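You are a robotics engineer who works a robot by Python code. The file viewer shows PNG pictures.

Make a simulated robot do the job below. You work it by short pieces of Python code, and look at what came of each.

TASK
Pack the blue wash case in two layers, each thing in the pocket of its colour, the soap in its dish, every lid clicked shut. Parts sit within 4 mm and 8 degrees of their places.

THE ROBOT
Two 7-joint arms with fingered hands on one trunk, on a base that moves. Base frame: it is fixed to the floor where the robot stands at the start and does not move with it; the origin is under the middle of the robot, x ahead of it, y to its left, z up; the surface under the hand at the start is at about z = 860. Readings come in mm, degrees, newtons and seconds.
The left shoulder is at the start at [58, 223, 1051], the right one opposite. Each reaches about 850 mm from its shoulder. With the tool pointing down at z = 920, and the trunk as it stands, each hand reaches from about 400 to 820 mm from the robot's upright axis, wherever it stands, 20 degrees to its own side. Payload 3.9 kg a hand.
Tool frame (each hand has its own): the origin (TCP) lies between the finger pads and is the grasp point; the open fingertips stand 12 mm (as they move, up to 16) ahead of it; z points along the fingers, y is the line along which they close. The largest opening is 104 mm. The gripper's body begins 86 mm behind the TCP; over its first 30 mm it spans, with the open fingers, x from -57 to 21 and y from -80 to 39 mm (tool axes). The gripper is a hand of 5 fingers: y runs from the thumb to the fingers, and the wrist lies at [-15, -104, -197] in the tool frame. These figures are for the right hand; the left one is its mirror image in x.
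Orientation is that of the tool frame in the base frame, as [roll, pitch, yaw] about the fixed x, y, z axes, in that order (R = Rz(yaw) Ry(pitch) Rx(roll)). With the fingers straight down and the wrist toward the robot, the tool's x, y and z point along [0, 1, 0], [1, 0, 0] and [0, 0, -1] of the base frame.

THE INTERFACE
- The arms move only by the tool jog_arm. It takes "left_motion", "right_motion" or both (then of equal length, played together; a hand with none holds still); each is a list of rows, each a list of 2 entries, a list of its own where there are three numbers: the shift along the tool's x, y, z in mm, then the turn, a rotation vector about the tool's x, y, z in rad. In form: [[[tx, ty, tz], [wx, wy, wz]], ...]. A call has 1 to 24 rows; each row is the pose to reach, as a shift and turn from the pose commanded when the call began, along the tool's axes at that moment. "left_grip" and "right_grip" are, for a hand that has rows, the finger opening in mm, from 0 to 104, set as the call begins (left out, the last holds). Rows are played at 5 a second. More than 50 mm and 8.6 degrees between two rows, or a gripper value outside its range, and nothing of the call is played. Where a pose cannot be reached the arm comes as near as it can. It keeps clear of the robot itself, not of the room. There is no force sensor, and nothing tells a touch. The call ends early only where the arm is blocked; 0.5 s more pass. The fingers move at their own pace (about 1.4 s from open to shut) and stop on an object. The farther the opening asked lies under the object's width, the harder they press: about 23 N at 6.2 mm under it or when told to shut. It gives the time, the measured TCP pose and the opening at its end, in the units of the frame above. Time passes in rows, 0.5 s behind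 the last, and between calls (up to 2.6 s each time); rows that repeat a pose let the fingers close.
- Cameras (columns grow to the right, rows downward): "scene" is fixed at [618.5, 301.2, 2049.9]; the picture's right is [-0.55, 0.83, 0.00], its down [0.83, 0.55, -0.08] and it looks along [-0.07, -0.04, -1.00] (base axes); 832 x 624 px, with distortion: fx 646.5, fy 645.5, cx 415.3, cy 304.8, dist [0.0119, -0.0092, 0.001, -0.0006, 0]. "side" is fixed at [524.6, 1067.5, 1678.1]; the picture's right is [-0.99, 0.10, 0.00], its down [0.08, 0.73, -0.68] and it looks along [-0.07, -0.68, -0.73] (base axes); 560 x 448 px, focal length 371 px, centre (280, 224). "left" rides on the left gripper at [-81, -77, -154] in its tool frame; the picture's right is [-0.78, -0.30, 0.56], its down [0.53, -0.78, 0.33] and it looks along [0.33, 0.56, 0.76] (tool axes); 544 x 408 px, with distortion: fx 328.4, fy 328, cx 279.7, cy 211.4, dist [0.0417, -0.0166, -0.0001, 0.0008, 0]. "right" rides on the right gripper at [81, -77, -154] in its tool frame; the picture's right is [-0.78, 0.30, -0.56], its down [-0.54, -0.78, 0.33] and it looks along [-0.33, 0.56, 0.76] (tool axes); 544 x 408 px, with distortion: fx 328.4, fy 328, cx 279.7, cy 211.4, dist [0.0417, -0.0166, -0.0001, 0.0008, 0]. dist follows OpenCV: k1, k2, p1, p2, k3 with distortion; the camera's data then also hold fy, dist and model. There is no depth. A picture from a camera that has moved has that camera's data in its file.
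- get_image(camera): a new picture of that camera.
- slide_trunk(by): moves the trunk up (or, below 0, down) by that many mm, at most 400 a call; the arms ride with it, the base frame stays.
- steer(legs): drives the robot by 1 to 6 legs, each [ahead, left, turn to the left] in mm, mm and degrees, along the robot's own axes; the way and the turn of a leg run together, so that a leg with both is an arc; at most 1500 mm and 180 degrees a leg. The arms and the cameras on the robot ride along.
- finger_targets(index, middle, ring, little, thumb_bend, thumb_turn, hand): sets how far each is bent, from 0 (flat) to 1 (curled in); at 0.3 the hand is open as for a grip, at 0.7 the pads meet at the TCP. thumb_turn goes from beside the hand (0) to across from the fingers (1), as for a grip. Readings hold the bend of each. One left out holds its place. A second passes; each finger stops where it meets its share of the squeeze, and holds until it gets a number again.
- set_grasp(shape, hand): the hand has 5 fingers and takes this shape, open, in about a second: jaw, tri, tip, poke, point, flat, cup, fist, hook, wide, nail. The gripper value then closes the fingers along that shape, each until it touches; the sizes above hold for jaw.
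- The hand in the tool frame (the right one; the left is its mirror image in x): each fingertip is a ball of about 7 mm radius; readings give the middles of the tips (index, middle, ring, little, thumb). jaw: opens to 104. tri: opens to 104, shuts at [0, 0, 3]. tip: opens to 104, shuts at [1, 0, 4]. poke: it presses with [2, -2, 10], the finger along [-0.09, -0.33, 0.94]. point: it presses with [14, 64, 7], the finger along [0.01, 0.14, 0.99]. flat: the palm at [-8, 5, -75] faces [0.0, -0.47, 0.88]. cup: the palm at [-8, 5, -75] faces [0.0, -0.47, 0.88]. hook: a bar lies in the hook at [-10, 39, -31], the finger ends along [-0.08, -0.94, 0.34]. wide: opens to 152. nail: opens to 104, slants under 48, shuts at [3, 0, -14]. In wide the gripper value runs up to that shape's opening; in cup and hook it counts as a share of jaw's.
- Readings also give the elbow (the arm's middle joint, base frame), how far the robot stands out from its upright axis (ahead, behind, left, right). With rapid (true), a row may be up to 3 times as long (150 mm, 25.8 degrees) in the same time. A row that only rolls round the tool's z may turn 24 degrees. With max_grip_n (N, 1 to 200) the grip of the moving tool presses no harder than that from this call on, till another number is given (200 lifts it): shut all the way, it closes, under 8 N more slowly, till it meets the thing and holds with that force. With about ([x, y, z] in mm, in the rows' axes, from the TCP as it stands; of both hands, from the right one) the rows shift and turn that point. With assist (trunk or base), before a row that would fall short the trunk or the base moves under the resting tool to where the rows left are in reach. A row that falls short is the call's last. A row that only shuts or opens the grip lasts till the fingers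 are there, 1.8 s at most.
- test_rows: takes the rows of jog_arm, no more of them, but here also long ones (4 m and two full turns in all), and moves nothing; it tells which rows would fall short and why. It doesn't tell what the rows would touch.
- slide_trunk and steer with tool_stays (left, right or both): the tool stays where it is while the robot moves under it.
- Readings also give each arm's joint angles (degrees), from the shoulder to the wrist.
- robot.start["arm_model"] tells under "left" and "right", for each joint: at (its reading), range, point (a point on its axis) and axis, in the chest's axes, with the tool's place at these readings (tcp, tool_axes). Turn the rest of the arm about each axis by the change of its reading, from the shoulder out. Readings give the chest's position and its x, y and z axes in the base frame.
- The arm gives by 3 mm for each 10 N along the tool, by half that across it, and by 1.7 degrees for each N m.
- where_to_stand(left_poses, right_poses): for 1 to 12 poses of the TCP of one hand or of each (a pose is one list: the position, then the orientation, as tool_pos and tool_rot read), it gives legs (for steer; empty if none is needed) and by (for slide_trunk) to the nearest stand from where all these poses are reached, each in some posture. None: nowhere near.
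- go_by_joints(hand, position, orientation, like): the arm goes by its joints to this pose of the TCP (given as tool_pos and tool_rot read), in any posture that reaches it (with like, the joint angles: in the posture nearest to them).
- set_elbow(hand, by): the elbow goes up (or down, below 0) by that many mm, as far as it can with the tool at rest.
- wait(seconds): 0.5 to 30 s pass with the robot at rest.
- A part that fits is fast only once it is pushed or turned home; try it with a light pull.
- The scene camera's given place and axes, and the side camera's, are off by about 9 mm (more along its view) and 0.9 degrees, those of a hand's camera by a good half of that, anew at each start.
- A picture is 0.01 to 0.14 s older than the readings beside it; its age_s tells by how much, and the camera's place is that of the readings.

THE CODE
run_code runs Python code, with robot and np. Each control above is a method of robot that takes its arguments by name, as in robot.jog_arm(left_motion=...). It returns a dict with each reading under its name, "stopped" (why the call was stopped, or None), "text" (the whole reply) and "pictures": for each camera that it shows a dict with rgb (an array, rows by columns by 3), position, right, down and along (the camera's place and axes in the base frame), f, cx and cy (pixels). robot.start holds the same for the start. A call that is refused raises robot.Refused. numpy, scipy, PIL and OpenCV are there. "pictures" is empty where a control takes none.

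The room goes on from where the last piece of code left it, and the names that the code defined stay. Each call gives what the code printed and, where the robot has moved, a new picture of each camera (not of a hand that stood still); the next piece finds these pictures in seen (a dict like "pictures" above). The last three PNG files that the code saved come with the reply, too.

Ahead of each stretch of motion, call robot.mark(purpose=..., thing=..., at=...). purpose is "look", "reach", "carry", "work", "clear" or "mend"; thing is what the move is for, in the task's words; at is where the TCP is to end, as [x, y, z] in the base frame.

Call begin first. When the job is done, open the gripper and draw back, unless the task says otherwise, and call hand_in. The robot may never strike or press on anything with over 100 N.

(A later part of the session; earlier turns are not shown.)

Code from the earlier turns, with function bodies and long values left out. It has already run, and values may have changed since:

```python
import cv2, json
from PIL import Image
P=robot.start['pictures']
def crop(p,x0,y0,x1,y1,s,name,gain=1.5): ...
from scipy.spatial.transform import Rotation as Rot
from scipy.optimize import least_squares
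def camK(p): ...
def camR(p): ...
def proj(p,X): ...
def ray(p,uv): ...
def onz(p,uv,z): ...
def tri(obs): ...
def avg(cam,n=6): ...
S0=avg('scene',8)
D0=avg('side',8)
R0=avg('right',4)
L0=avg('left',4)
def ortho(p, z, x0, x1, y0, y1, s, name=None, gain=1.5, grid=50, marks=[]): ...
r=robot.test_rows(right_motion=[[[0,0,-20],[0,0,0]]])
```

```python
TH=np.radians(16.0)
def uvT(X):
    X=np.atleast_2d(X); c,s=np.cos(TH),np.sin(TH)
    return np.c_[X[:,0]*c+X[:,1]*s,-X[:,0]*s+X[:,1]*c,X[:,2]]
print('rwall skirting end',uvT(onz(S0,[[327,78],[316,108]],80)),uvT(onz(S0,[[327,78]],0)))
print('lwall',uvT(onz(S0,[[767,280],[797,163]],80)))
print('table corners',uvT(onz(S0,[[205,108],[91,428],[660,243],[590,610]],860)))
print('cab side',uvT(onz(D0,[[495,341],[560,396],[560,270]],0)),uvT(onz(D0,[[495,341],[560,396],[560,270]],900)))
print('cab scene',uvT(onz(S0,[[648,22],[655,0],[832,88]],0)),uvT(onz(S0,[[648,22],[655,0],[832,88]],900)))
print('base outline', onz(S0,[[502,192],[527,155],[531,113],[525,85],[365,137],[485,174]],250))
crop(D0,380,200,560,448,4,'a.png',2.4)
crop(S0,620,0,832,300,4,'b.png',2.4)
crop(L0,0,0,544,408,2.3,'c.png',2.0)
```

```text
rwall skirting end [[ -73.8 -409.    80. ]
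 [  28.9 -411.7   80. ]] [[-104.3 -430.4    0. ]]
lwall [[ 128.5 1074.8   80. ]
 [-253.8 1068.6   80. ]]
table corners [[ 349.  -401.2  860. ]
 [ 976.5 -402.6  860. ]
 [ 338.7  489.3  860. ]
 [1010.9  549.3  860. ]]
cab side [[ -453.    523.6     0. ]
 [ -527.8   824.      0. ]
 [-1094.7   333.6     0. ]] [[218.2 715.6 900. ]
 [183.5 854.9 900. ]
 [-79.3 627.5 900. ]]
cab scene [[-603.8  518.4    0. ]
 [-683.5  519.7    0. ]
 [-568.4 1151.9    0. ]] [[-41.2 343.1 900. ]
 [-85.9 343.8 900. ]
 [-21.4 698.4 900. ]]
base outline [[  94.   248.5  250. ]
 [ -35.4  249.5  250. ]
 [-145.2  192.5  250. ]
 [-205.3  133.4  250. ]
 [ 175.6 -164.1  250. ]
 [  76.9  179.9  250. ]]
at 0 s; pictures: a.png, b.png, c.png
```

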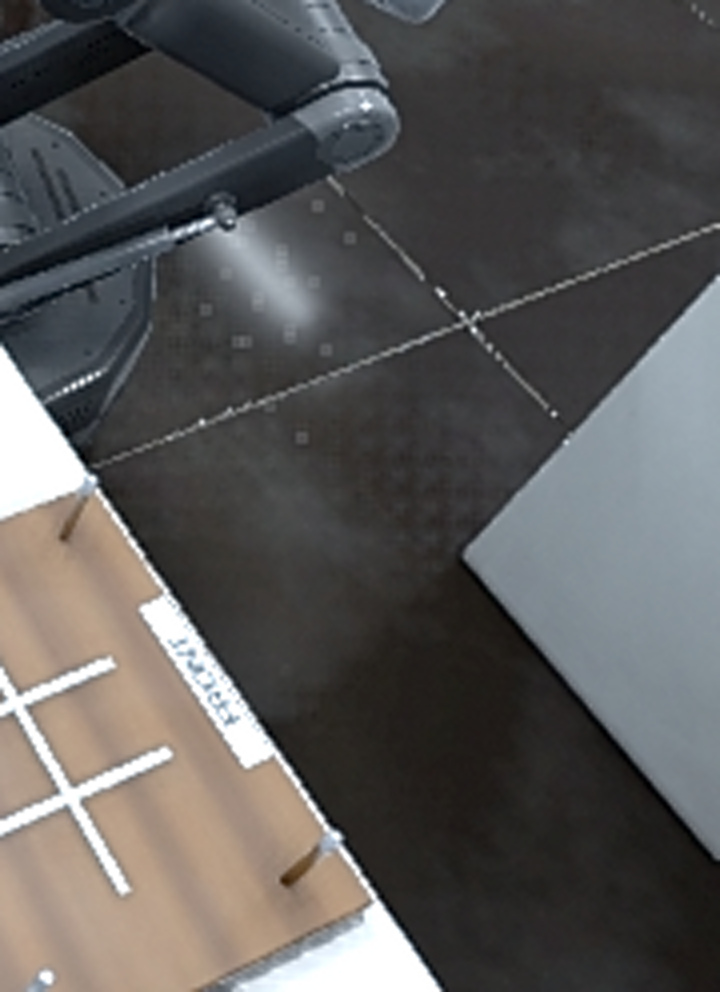

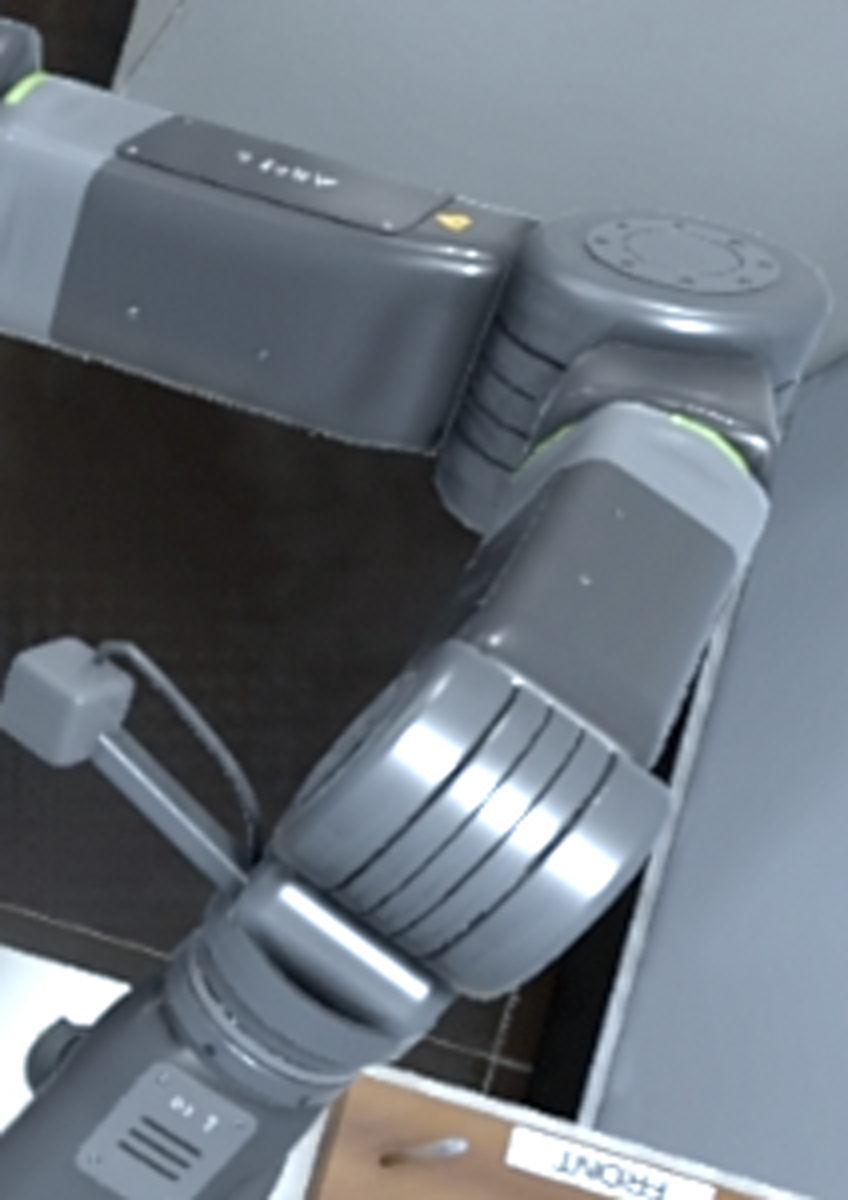

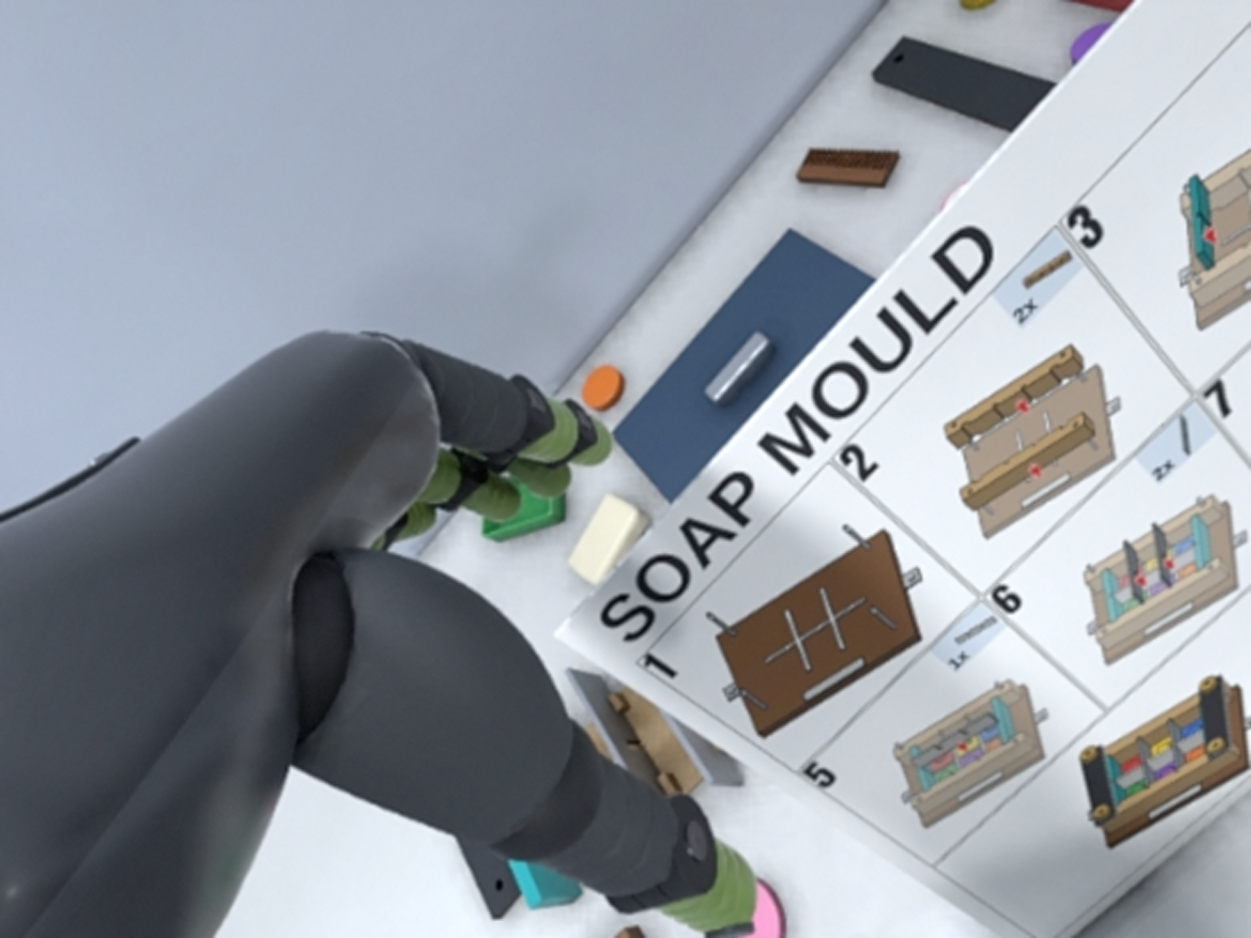

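```python
def cp(x0,y0,s): return lambda X,Y:(x0+(X+.5)/s-.5,y0+(Y+.5)/s-.5)
sa,sb,sc=cp(110,100,4),cp(110,290,4),cp(380,330,4); da,db=cp(100,100,5),cp(130,230,5); rc=cp(160,60,4); lc=cp(0,0,2.3)
OBS={
'caseNR':dict(S=sa(344,142),D=da(760,61)),'caseFR':dict(S=sa(255,443),D=da(588,103)),'caseFL':dict(S=sa(752,577),D=da(691,256),R=rc(427,650)),
'yjar':dict(S=sa(899,517),R=rc(184,798)),'pujar':dict(S=sa(300,617),D=da(524,195)),'boardR':dict(S=sa(902,631),D=da(670,93),R=rc(510,10)),
'boardL':dict(D=da(953,598),L=lc(556,633)),
'trayNR':dict(S=sb(192,149),D=da(342,252)),'trayNL':dict(S=sb(641,273),D=da(405,421)),'trayFL':dict(S=sb(559,553),D=da(211,471)),'trayFR':dict(S=sb(108,426),D=da(165,289),R=rc(731,213)),
'b1a':dict(S=sb(377,101),D=da(417,257),R=rc(655,399)),'b1b':dict(S=sb(807,236),D=da(478,428)),'b2a':dict(S=sb(972,168),D=da(577,467)),'b2b':dict(S=sc(322,146),D=da(668,689)),
'k1a':dict(S=sb(929,344),D=da(463,543)),'k1b':dict(S=sb(818,681),D=da(204,607),L=lc(898,58)),
'pijar':dict(S=sb(1107,388),D=da(497,611)),'ylid':dict(S=sb(667,605),D=da(210,525)),'pulid':dict(S=sb(806,360),D=da(408,498)),
'clNR':dict(S=sc(182,251),D=db(394,57)),'clNL':dict(S=sc(654,402),D=db(502,370)),'clFL':dict(S=sc(565,709),D=db(223,463),L=lc(615,437)),'clFR':dict(S=sc(87,555),D=db(150,129),L=lc(790,229)),
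'ojar':dict(S=sc(673,277),D=db(601,298)),'olid':dict(S=sc(485,803),D=db(113,460),L=lc(603,385)),
'k2a':dict(S=sc(1309,429),D=db(873,866),L=lc(499,885)),'k2b':dict(S=sc(1241,779),D=db(517,1049)),
}
def corr(p,c):
    q=dict(p); R=camR(p)
    q['position']=np.array(p['position'])+R.T@c[:3]
    R2=Rot.from_rotvec(np.radians(c[3:6])).as_matrix()@R
    q['right'],q['down'],q['along']=R2
    return q
PC=dict(S=S0,D=D0,R=R0,L=L0); names=list(OBS)
X0=np.array([tri([(PC[k],np.array(v)) for k,v in OBS[n].items()])[0] for n in names])
same=[['caseNR','caseFR','caseFL'],['trayNR','trayNL','trayFL','trayFR'],['b1a','b1b','b2a','b2b'],['k1a','k1b','k2a','k2b'],['clNR','clNL','clFL','clFR'],['boardR','boardL']]
def res(x):
    C={k:corr(PC[k],x[6*i:6*i+6]) for i,k in enumerate('SDRL')}
    X=x[24:].reshape(-1,3); r=[]
    for n,Xi in zip(names,X):
        for k,v in OBS[n].items(): r+=list((proj(C[k],Xi)[0]-v)/0.4)
    r+=list(x[:24]/np.array([5,5,8,.55,.55,.55]*2+[3,3,4,.3,.3,.3]*2))
    for g in same:
        z=np.array([X[names.index(n),2] for n in g]); r+=list((z-z.mean())/0.2)
    return np.array(r)
s=least_squares(res,np.r_[np.zeros(24),X0.ravel()],loss='soft_l1')
np.set_printoptions(precision=2)
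print(s.x[:24].reshape(4,6)); X=s.x[24:].reshape(-1,3)
C={k:corr(PC[k],s.x[6*i:6*i+6]) for i,k in enumerate('SDRL')}
for n,Xi in zip(names,X): print(n,Xi,uvT(Xi)[0,:2],[round(float(np.linalg.norm(proj(C[k],Xi)[0]-v)),1) for k,v in OBS[n].items()])
ba0=s.x.copy()
```

```text
[[-2.61 -0.61 11.32  0.15 -0.58 -0.09]
 [ 3.52  3.29 -7.96 -0.35  0.19  0.21]
 [ 1.25 -4.91 -0.93  0.16  0.02  0.18]
 [ 2.24  0.76 -0.85 -0.19  0.   -0.58]]
caseNR [ 504.04 -218.99  941.23] [ 424.15 -349.43] [0.0, 0.0]
caseFR [ 633.7  -174.81  941.22] [ 560.96 -342.71] [0.1, 0.5]
caseFL [562.19  30.29 941.25] [ 548.76 -125.85] [2.8, 0.2, 0.6]
yjar [503.12  63.41 890.23] [501.1  -77.73] [0.9, 0.4]
pujar [ 687.96 -135.94  887.87] [ 623.84 -320.3 ] [0.0, 0.0]
boardR [ 560.28  133.93 1125.44] [575.49 -25.69] [0.1, 0.2, 0.1]
boardL [ 448.    542.26 1125.46] [580.12 397.76] [0.1, 0.0]
trayNR [ 824.59 -107.44  867.69] [ 763.04 -330.57] [0.1, 0.4]
trayNL [760.31  92.35 867.69] [ 756.31 -120.79] [0.2, 0.5]
trayFL [882.75 132.23 867.7 ] [ 885.01 -116.21] [0.0, 0.1]
trayFR [946.34 -67.47 867.74] [ 891.08 -325.71] [0.2, 0.6, 0.2]
b1a [756.89 -39.9  903.77] [ 716.57 -246.99] [0.1, 0.2, 0.2]
b1b [702.82 149.71 903.78] [716.86 -49.81] [0.1, 0.1]
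b2a [638.61 193.27 903.78] [667.15   9.76] [0.1, 0.2]
b2b [585.1  383.73 903.77] [668.21 207.59] [0.1, 0.1]
k1a [715.02 218.22 869.93] [747.47  12.68] [0.2, 0.4]
k1b [866.14 260.53 869.95] [904.4  11.7] [0.4, 0.2, 0.3]
pijar [686.81 295.67 885.06] [741.7   94.91] [0.0, 0.1]
ylid [875.19 185.27 868.24] [892.36 -63.15] [0.0, 0.0]
pulid [751.19 176.32 872.04] [770.69 -37.56] [0.0, 0.0]
clNR [658.43 359.38 867.72] [731.98 163.97] [0.2, 0.3]
clNL [598.08 572.89 867.72] [732.83 385.84] [0.1, 0.1]
clFL [732.41 611.57 867.69] [872.61 386.  ] [0.5, 0.2, 1.6]
clFR [793.73 398.2  867.73] [872.74 163.99] [0.2, 0.3, 0.3]
ojar [547.17 546.53 885.06] [676.62 374.53] [0.2, 0.2]
olid [786.77 603.69 867.05] [922.69 363.44] [0.5, 0.3, 0.7]
k2a [446.58 824.31 869.94] [656.49 669.29] [0.3, 0.2, 0.2]
k2b [593.98 877.77 869.95] [812.92 680.05] [0.1, 0.1]
at 0 s; pictures: none, as the robot has not moved
```

```python
def T2B(U):
    U=np.atleast_2d(np.array(U,float)); c,s=np.cos(TH),np.sin(TH)
    return np.c_[U[:,0]*c-U[:,1]*s,U[:,0]*s+U[:,1]*c,U[:,2]]
RT=Rot.from_euler('z',TH).as_matrix()
def toT(p):
    q=dict(p); q['position']=RT.T@np.array(p['position'])
    for k in('right','down','along'): q[k]=RT.T@np.array(p[k])
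    return q
CT={k:toT(v) for k,v in C.items()}
_=ortho(CT['S'],878,380,720,-420,-30,3.2,'a.png',1.9,20)
_=ortho(CT['S'],868,660,940,-380,130,2.6,'b.png',1.7,20)
_=ortho(CT['S'],880,620,970,220,660,3,'c.png',1.5,20)
```

```text
at 0 s; pictures: a.png, b.png, c.png
```

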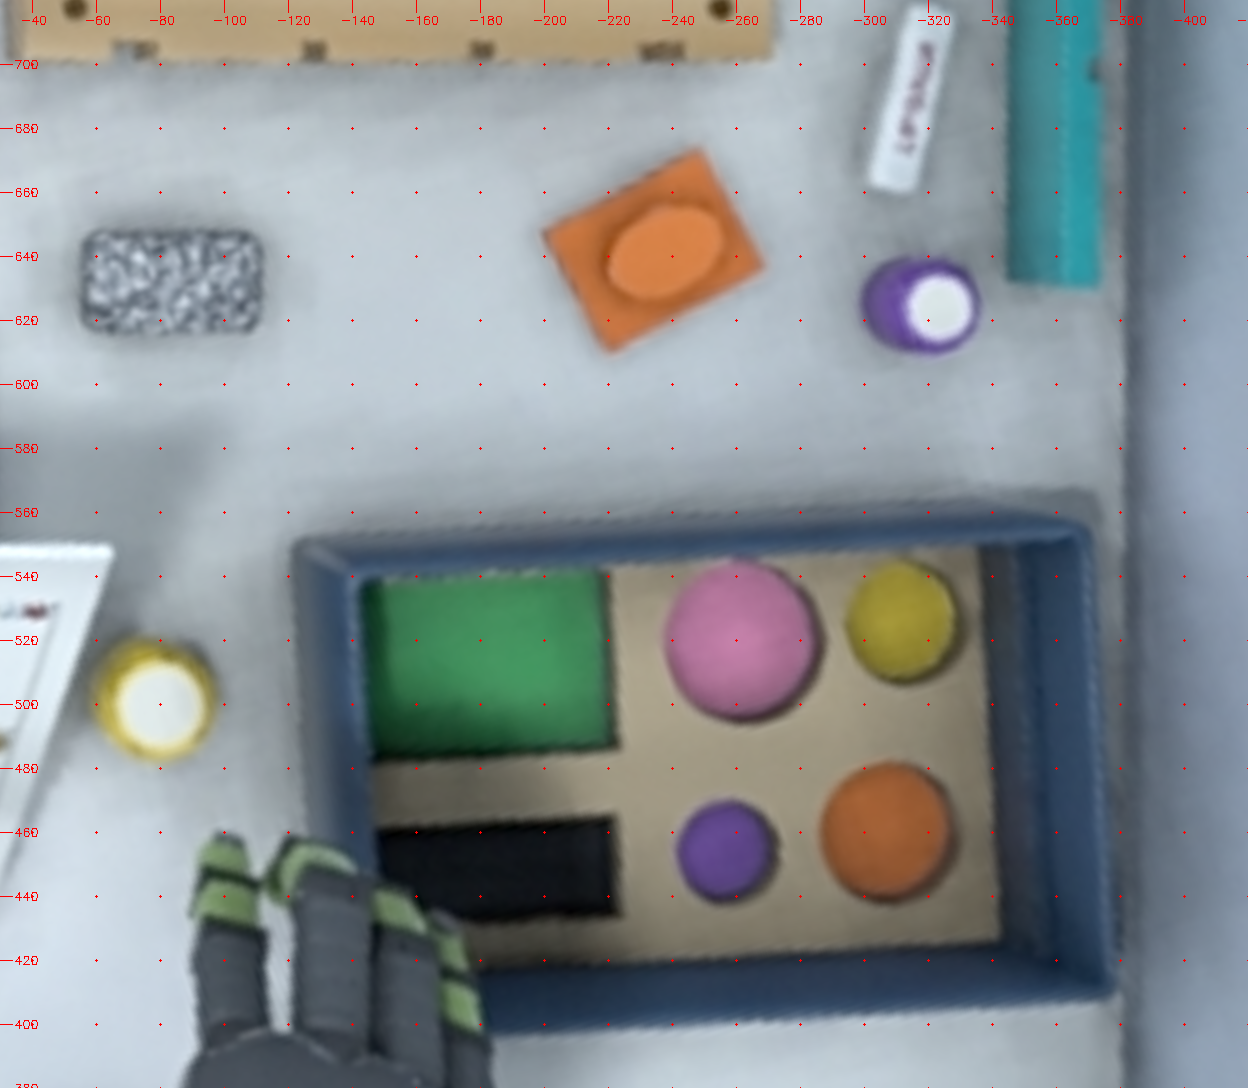

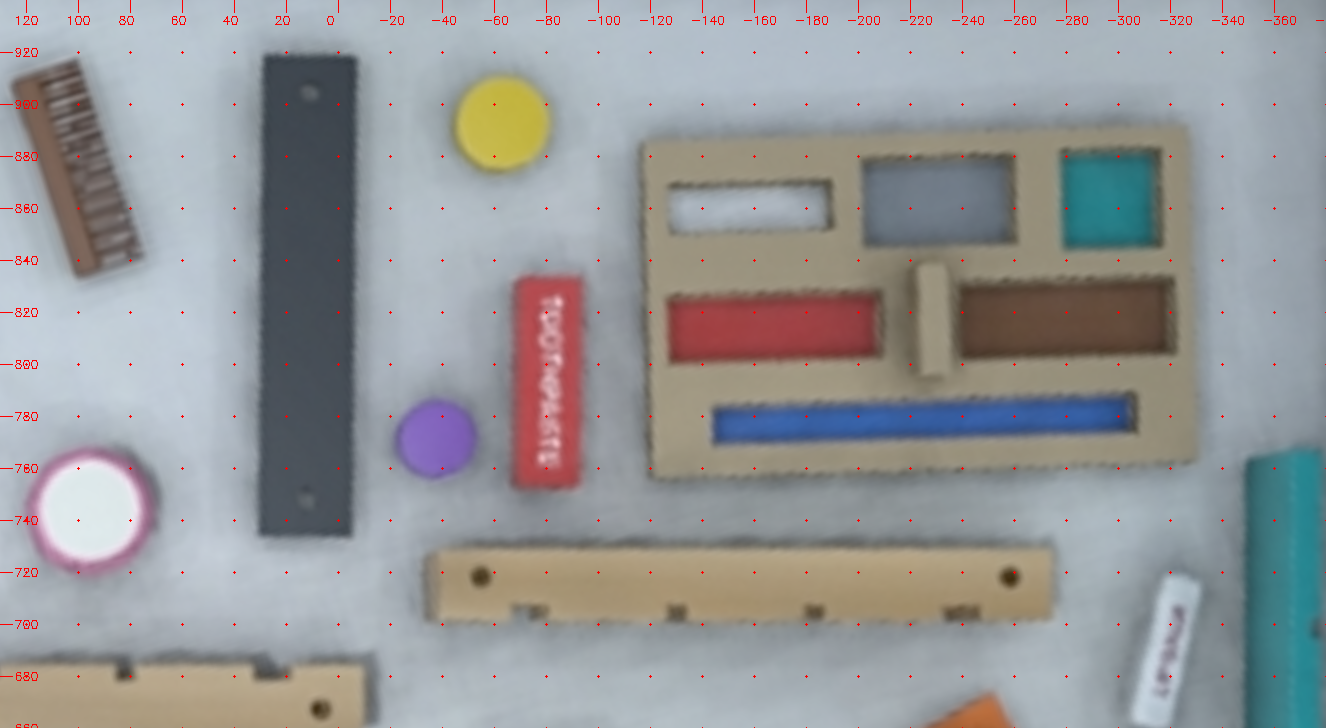

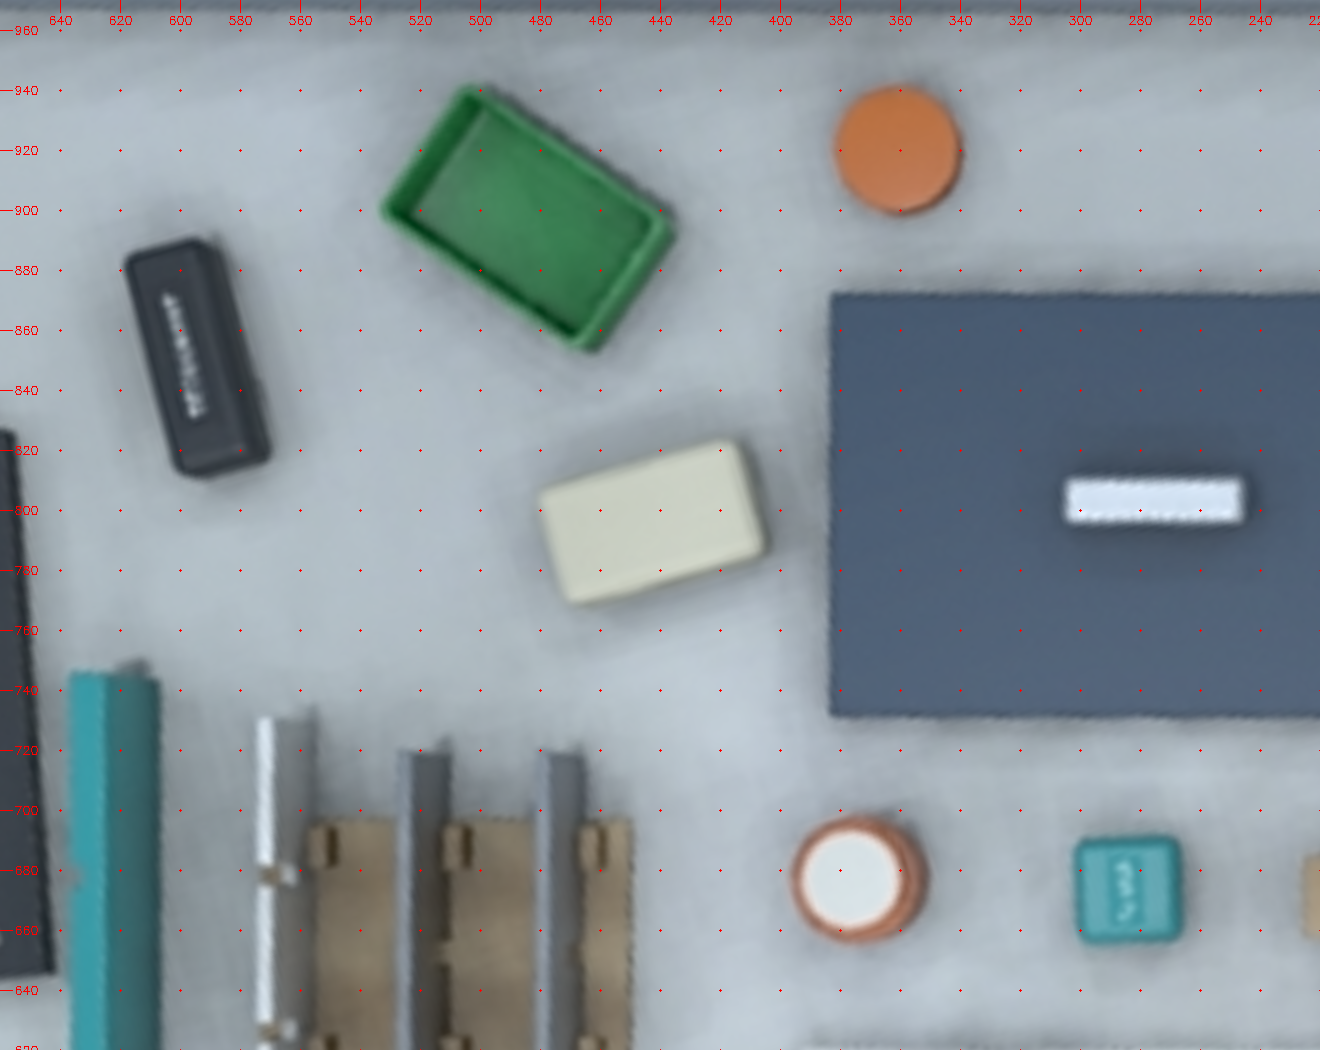

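```python
def pose(r,h):
    return np.array(r[h+'_tool_pos'],float),Rot.from_euler('xyz',r[h+'_tool_rot'],degrees=True).as_matrix()
def planeview(p,O,A,B,a0,a1,b0,b1,s,gain=2.2,grid=20,marks=[]):
    # picture right = A, down = B
    W=int((a1-a0)*s);H=int((b1-b0)*s)
    aa,bb=np.meshgrid(a0+(np.arange(W)+.5)/s,b0+(np.arange(H)+.5)/s)
    X=O+aa.reshape(-1,1)*A+bb.reshape(-1,1)*B
    uv=proj(p,X).astype(np.float32)
    im=cv2.remap(p['rgb'].astype(np.float32),uv[:,0].reshape(H,W),uv[:,1].reshape(H,W),cv2.INTER_CUBIC)
    im=np.clip(255*np.clip(im/255*gain,0,1)**0.8,0,255).astype(np.uint8).copy()
    for a in range(int(np.ceil(a0/grid))*grid,int(a1),grid):
        cv2.putText(im,str(a),(int((a-a0)*s)-10,12),0,0.4,(255,0,0),1)
        for b in range(int(np.ceil(b0/grid))*grid,int(b1),grid): cv2.circle(im,(int((a-a0)*s),int((b-b0)*s)),1,(255,0,0),-1)
    for b in range(int(np.ceil(b0/grid))*grid,int(b1),grid): cv2.putText(im,str(b),(2,int((b-b0)*s)+4),0,0.4,(255,0,0),1)
    for m in marks: cv2.circle(im,(int((m[0]-a0)*s),int((m[1]-b0)*s)),int(7*s),(0,255,255),1)
    return im
def save(name,*ims):
    H=max(i.shape[0] for i in ims)
    Image.fromarray(np.hstack([np.pad(i,((0,H-i.shape[0]),(0,4),(0,0))) for i in ims])).save(name)
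st=robot.start
pr,Rr=pose(st,'right'); pl,Rl=pose(st,'left')
ft=np.array(st['right_fingertips'])
a=planeview(C['D'],pr+3*Rr[:,0],Rr[:,1],Rr[:,2],-150,100,-240,30,3,marks=ft[[0,4],1:])
b=planeview(C['R'],pr+6*Rr[:,0],Rr[:,1],Rr[:,2],-100,100,-140,30,4,marks=ft[[0,4],1:])
save('a.png',a,b)
ft=np.array(st['left_fingertips'])
a=planeview(C['D'],pl+0*Rl[:,0],Rl[:,1],Rl[:,2],-150,100,-240,30,3,marks=ft[[0,4],1:])
b=planeview(C['L'],pl-6*Rl[:,0],Rl[:,1],Rl[:,2],-100,100,-140,30,4,marks=ft[[0,4],1:])
save('b.png',a,b)
```

```text
at 0 s; pictures: a.png, b.png
```

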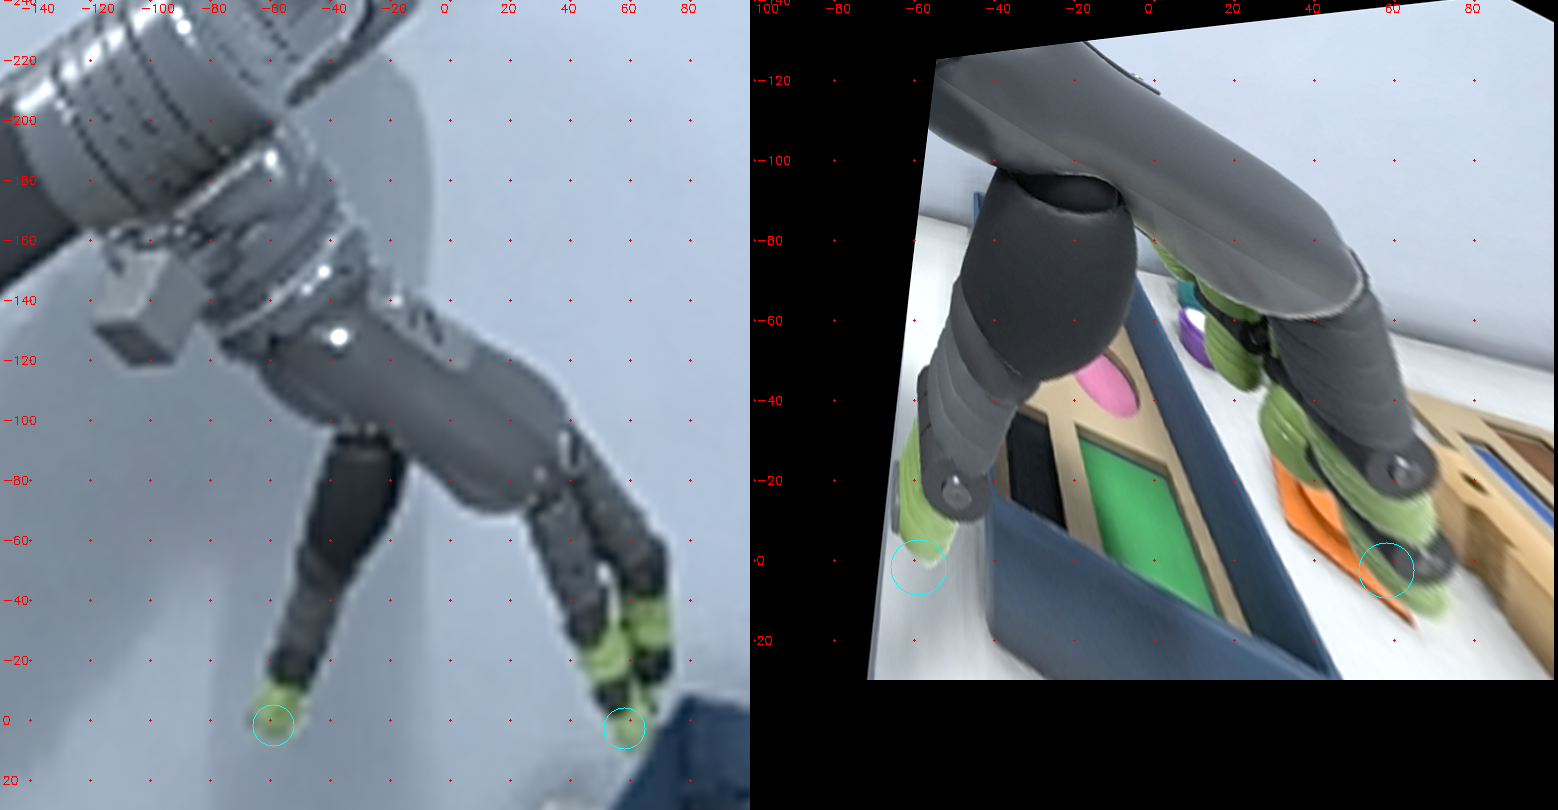

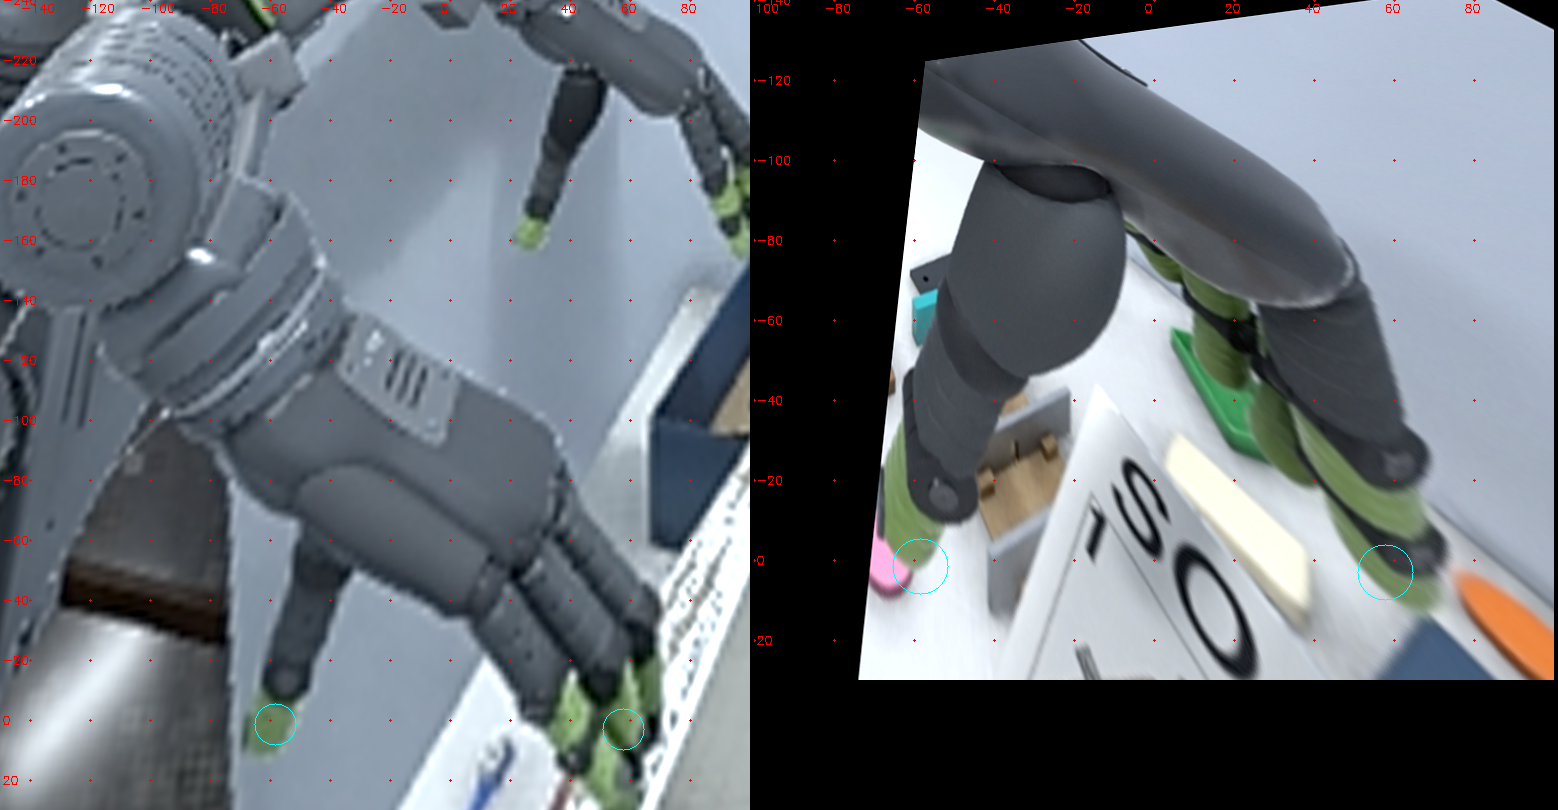

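```python
print('chest corner',tri([(C['S'],np.array([496,64.])),(C['D'],np.array([381.4,174.9]))]))
a=ortho(CT['R'],872,400,580,-370,-110,3,None,2.0,20)
b=ortho(CT['D'],872,400,580,-370,-110,3,None,2.4,20)
save('a.png',a,b)
a=ortho(CT['S'],860,330,620,-110,640,1.8,'b.png',1.5,50)
a=ortho(CT['D'],868,340,620,330,640,2.2,None,1.6,20)
b=planeview(C['D'],np.array([0,60,0.]),np.array([-1,0,0.]),np.array([0,0,-1.]),-350,450,-1400,-150,0.65,2.6,100)
save('c.png',a,b)
```

```text
chest corner (array([ 85.15, 137.32, 887.51]), [np.float64(0.8881481522538569), np.float64(0.47515435067243805)])
at 0 s; pictures: a.png, b.png, c.png
```

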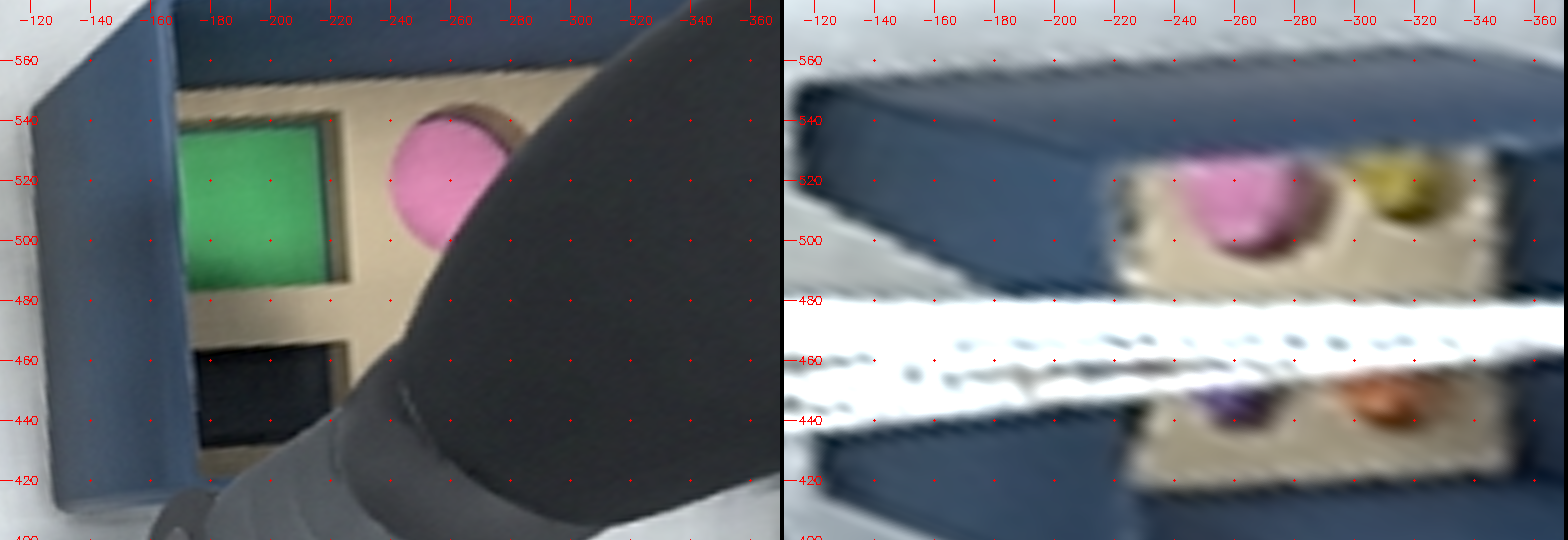

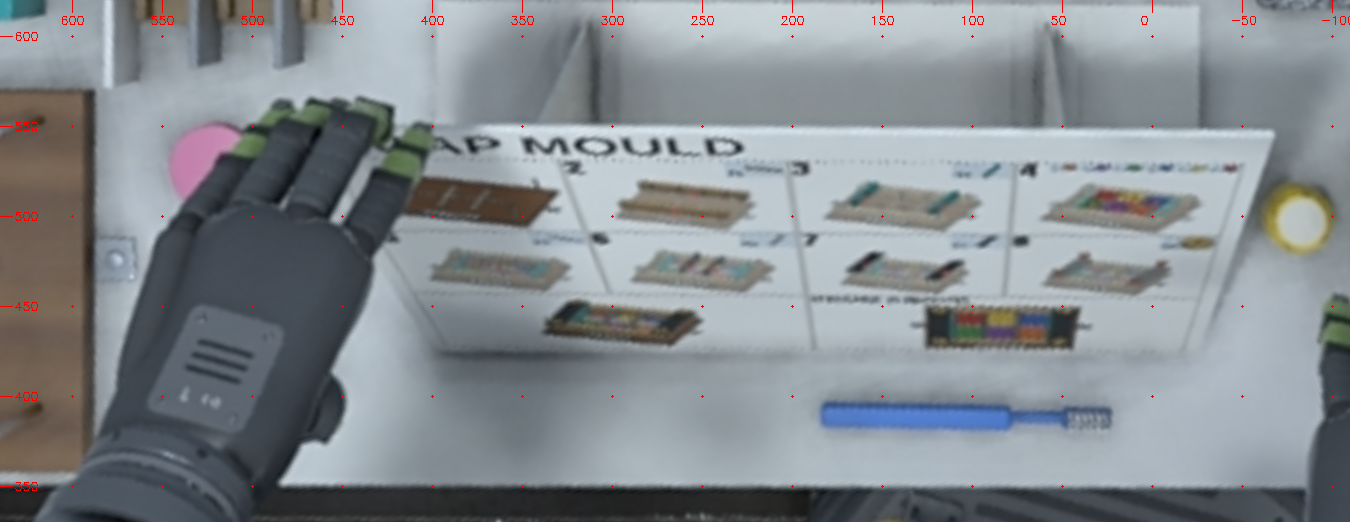

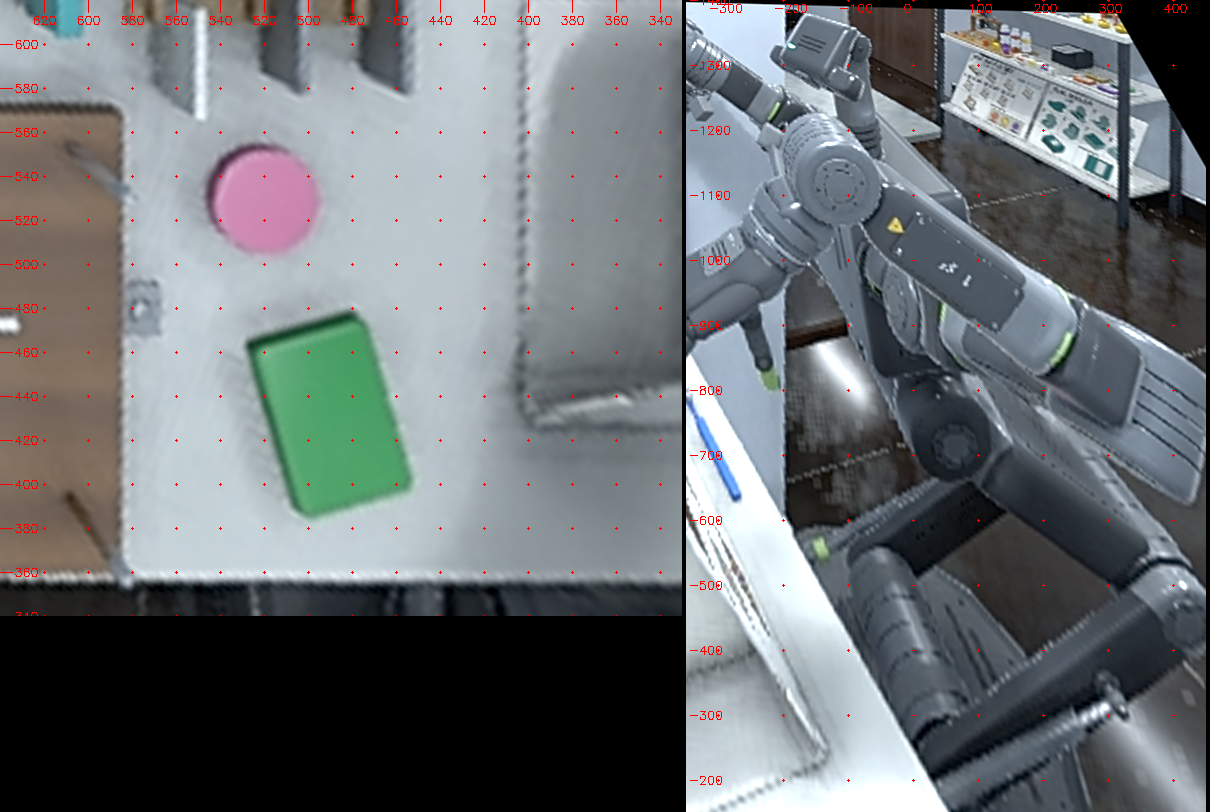

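```python
src=r'''
import numpy as np
from scipy.spatial.transform import Rotation as Rot
def Rz(d): 
    a=np.radians(d);c,s=np.cos(a),np.sin(a);return np.array([[c,-s,0],[s,c,0],[0,0,1.]])
def Rx(d):
    a=np.radians(d);c,s=np.cos(a),np.sin(a);return np.array([[1,0,0],[0,c,-s],[0,s,c]])
def Ry(d):
    a=np.radians(d);c,s=np.cos(a),np.sin(a);return np.array([[c,0,s],[0,1,0],[-s,0,c]])
RD=np.array([[0,1,0],[1,0,0],[0,0,-1.]]).T
def ori(psi,back=0,right=0):
    # table frame; psi = heading of tool y; back: hand leans toward its wrist side; right: hand leans to its right
    return Rz(psi)@Rx(right)@Ry(-back)@RD
def rod(a,t):
    K=np.array([[0,-a[2],a[1]],[a[2],0,-a[0]],[-a[1],a[0],0]]);return np.eye(3)+np.sin(t)*K+(1-np.cos(t))*K@K
def rlog(R):
    w=np.array([R[2,1]-R[1,2],R[0,2]-R[2,0],R[1,0]-R[0,1]])/2;s=np.linalg.norm(w);c=(np.trace(R)-1)/2
    if s<1e-9: return w
    return w/s*np.arctan2(s,c)
def orth(R):
    u,s,vt=np.linalg.svd(R);return u@vt
class Arm:
    def __init__(s,m):
        s.q0=np.array(m['at'],float);s.rng=np.array(m['range'],float);s.P=np.array(m['point'],float)
        s.A=np.array(m['axis'],float);s.A/=np.linalg.norm(s.A,axis=1,keepdims=True)
        s.t=np.array(m['tcp'],float);s.R=orth(np.array(m['tool_axes'],float).T)
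    def fk(s,q,ch):
        R=ch[1].copy();t=ch[0].copy();P=[];A=[]
        for i in range(7):
            P.append(R@s.P[i]+t);A.append(R@s.A[i])
            r=rod(s.A[i],np.radians(q[i]-s.q0[i]));t=t+R@(s.P[i]-r@s.P[i]);R=R@r
        return R@s.t+t,R@s.R,np.array(P),np.array(A)
    def ik(s,p,R,ch,q,it=40,wc=0.0,qn=None):
        q=np.array(q,float);mid=s.rng.mean(1) if qn is None else np.array(qn,float);half=(s.rng[:,1]-s.rng[:,0])/2
        for k in range(it):
            t,Rc,P,A=s.fk(q,ch);e=np.r_[p-t,200*rlog(R@Rc.T)]
            if np.linalg.norm(e)<0.05 and wc==0: break
            J=np.r_[np.cross(A,t-P).T,200*A.T];n=np.linalg.norm(e)
            if n>60:e=e*60/n
            free=np.ones(7,bool)
            for _ in range(3):
                Jf=J*free;Ji=Jf.T@np.linalg.inv(Jf@Jf.T+30*np.eye(6));dq=np.degrees(Ji@e)
                if wc and k<it-4: dq+=(np.eye(7)-Ji@Jf)@(wc*free*(mid-q)*(100/half)**2)
                bad=((q+dq<s.rng[:,0]+2)|(q+dq>s.rng[:,1]-2))&free
                if not bad.any():break
                free&=~bad
            q=np.clip(q+dq,s.rng[:,0]+2,s.rng[:,1]-2)
        t,Rc,P,A=s.fk(q,ch)
        return q,np.linalg.norm(np.r_[p-t,200*rlog(R@Rc.T)])
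    def spheres(s,q,ch):
        t,R,P,A=s.fk(q,ch);S=[]
        for f in np.linspace(0,1,6):S.append(np.r_[P[1]+(P[3]-P[1])*f,58])
        S.append(np.r_[P[3]+A[3]*22,66]);S.append(np.r_[P[3]-A[3]*22,66])
        for f in np.linspace(0.0,0.85,7):S.append(np.r_[P[4]+(P[5]-P[4])*f,47])
        S.append(np.r_[P[5]+A[5]*18,52]);S.append(np.r_[P[5]-A[5]*18,52])
        return np.array(S)
# hand, right, tool frame
FING=[dict(m=(10,25,-75),x=6,L=(39,46.5)),dict(m=(-10,27,-79),x=-11,L=(42,48)),dict(m=(-29,25,-78),x=-28,L=(40,46)),dict(m=(-47,19,-79),x=-43,L=(33,39))]
def two(m,L,tip):
    d=np.array([tip[1]-m[1],tip[2]-m[2]]);D=min(np.linalg.norm(d),L[0]+L[1]-.01)
    a=np.arctan2(d[0],d[1])+np.arccos(np.clip((L[0]**2+D*D-L[1]**2)/(2*L[0]*D),-1,1))
    return np.array([(m[0]+tip[0])/2,m[1]+L[0]*np.sin(a),m[2]+L[0]*np.cos(a)])
def hand_spheres(h,tips,body=True):
    tips=np.array(tips,float).copy()
    if h=='left':tips[:,0]*=-1
    S=[]
    for F,t in zip(FING,tips[:4]):
        m=np.array(F['m'],float);p=two(m,F['L'],t);d=t-p;n=np.array([0,d[2],-d[1]])/np.linalg.norm(d)
        for f in(0,.25,.5,.75,1):S.append(np.r_[m+(p-m)*f,9.5-f])
        S.append(np.r_[p+d*.28+n*1.3,8]);S.append(np.r_[p+d*.55+n*2.5,7.5]);S.append(np.r_[p+d*.78+n*1.3,7]);S.append(np.r_[t,7])
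    b=np.array([0,-25,-92.]);t=tips[4];d=t-b;n=np.array([0,-d[2],d[1]])/np.linalg.norm(d);bow=3*np.clip((t[1]+59)/52,0,1)
    for f,r in((0.05,14),(.2,15),(.35,13),(.5,10.5),(.65,9),(.8,8.5),(.9,7.5),(1,7)):S.append(np.r_[b+d*f+n*bow*np.sin(np.pi*f),r])
    if body:
        for x in(-40,-18,4):
            for y,z in((20,-86),(0,-97),(-20,-108),(-40,-119)):S.append([x,y,z,17.5])
        S+=[[-15,-55,-128,30],[-15,-62,-152,41],[-15,-83,-175,41],[85,-84,-164,23],[55,-76,-162,10],[35,-70,-160,10]]
    S=np.array(S,float)
    if h=='left':S[:,0]*=-1
    return S
def tipsfor(h,w,rl='same'):
    y=w/2+7;f=(59-y)/52;bz=3*np.sin(np.pi*np.clip(f,0,1))
    T=np.array([[6,y,3+f+bz],[-11,y,4+bz],[-28,y,bz],[-43,y+1,-19+7*f+bz],[0,-y,2+f+bz]],float)
    if rl=='curl':T[2]=[-27,-22,-22];T[3]=[-42,-15,-30]
    if rl=='flat':T[2]=[-29,98,-33];T[3]=[-45,82,-45]
    if rl=='open':T[2]=[-28,59,0];T[3]=[-43,57,-19]
    if h=='left':T[:,0]*=-1
    return T
def box(c,size,R=None): return ('box',np.array(c,float),np.array(size,float)/2,np.eye(3) if R is None else R)
def cyl(u,v,r,z0,z1): return ('cyl',np.array([u,v,(z0+z1)/2.]),r,(z1-z0)/2.)
def sdf(o,X):
    if o[0]=='box':
        q=np.abs((X-o[1])@o[3])-o[2]
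    else:
        d=X-o[1];q=np.c_[np.hypot(d[:,0],d[:,1])-o[2],np.abs(d[:,2])-o[3]]
    return np.linalg.norm(np.maximum(q,0),axis=1)+np.minimum(q.max(1),0)
def clear(S,env,skip=()):
    best=(1e9,None,None)
    for k,o in env.items():
        if any(k.startswith(x) for x in skip):continue
        d=sdf(o,S[:,:3])-S[:,3];i=d.argmin()
        if d[i]<best[0]:best=(round(float(d[i]),1),k,int(i))
    return best
def place(S,p,R): return np.c_[S[:,:3]@R.T+p,S[:,3]]
'''
open('kin.py','w').write(src); exec(src)
ARM={h:Arm(robot.start['arm_model'][h]) for h in('left','right')}
def chestT(r): return RT.T@np.array(r['chest position'],float),RT.T@orth(np.array(r['chest axes'],float).T)
def poseT(r,h):
    p,R=pose(r,h); return RT.T@p,RT.T@R
for h in ARM:
    t,R,Pj,A=ARM[h].fk(st[h+'_joint angles'],chestT(st)); print(h,t,poseT(st,h)[0],Pj[3],Pj[5], clear(ARM[h].spheres(st[h+'_joint angles'],chestT(st)),{'w':box([500,-883,1000],[1150,1000,3000])}))
ZT=860.
CASE=dict(c=np.array([486.5,-237.6]),yaw=3.0)
def cs(a,b,z=0): 
    x=Rz(CASE['yaw'])@np.array([a,b,0.]); return np.array([CASE['c'][0]+x[0],CASE['c'][1]+x[1],z])
def mkcase(E):
    R=Rz(CASE['yaw'])
    E['case_far']=box(cs(68.3,0,901),[3.6,221,82],R);E['case_near']=box(cs(-68.3,0,901),[3.6,221,82],R)
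    E['case_right']=box(cs(0,-108.8,901),[140,3.6,82],R);E['case_left']=box(cs(0,108.8,901),[140,3.6,82],R)
    E['case_ledgeR']=box(cs(0,-104,884),[133,6,48],R);E['case_ledgeL']=box(cs(0,104,884),[133,6,48],R)
    E['case_insert']=box(cs(0,0,867),[133,214,14],R)
ENV={'table':box([657,340,760],[618,1450,200]),'wallR':box([500,-883,1000],[1150,1000,3000]),'wallB':box([1465,300,1000],[1000,3000,3000]),'wallL':box([300,1570,1000],[3000,1000,3000]),
'board':box([501.5,185.5,992.5],[6,427,308],Ry(30)),'board_base':box([521,185.5,861],[196,427,3]),
'bar1':box([716.5,-150,882],[27,236,44]),'bar2':box([667.5,109,882],[27,236,44]),'tealR':box([696,-352,882],[132,12,44]),'blk1':box([826,12,865],[185,36,10]),'tile':box([642,-233,866],[42,55,12],Rz(28)),
'rack':box([650,515,880],[150,130,42]),'tealL':box([680,620,882],[132,14,44]),'blk2':box([735,675,865],[185,36,10],Rz(4)),'mould':box([465,730,872],[215,290,24]),'pin1':cyl(545,612,4,880,945),'pin2':cyl(385,612,4,880,945)}
for i,v in enumerate((57,315)):
    for j,z in enumerate(range(880,1120,40)):
        u0=425+(z-860)*.577;u1=610-(z-860)*.15;ENV[f'board_g{i}{j}']=box([(u0+u1)/2,v,z],[u1-u0,5,40])
mkcase(ENV)
def toB(p,R): return list(map(float,RT@p)),list(map(float,Rot.from_matrix(RT@R).as_euler('xyz',degrees=True)))
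for u,v in((922,363),(863,-296),(1100,363),(1300,363)):
    a,b=toB(np.array([u,v,870.]),ori(0))
    for h in('left','right'):
        r=robot.where_to_stand(**{h+'_poses':[a+b]}); print(u,v,h,r['text'])
```

```text
left [ 520.84  348.89 1180.97] [ 523.27  351.9  1177.7 ] [ 198.49  480.97 1197.17] [ 424.47  391.69 1378.38] (523.2, 'w', 0)
right [ 433.36  -47.58 1106.97] [ 434.69  -45.17 1104.2 ] [ 246.08 -318.69 1243.06] [ 328.69  -33.58 1304.28] (-1.8, 'w', 7)
922 363 left legs: [[150.0, 225.0, 0.0]]
by: 0.0
922 363 right legs: [[75.0, 525.0, 0.0], [0.0, 0.0, 30.0]]
by: 0.0
863 -296 left legs: [[150.0, 0.0, 0.0], [0.0, 0.0, -60.0]]
by: 0.0
863 -296 right legs: [[225.0, 0.0, 0.0], [0.0, 0.0, 15.0]]
by: 0.0
1100 363 left legs: [[225.0, 225.0, 0.0], [0.0, 0.0, -30.0]]
by: 200.0
1100 363 right legs: [[150.0, 525.0, 0.0], [0.0, 0.0, 60.0]]
by: 200.0
1300 363 left legs: None
by: None
1300 363 right legs: None
by: None
at 0 s; pictures: scene, side
```

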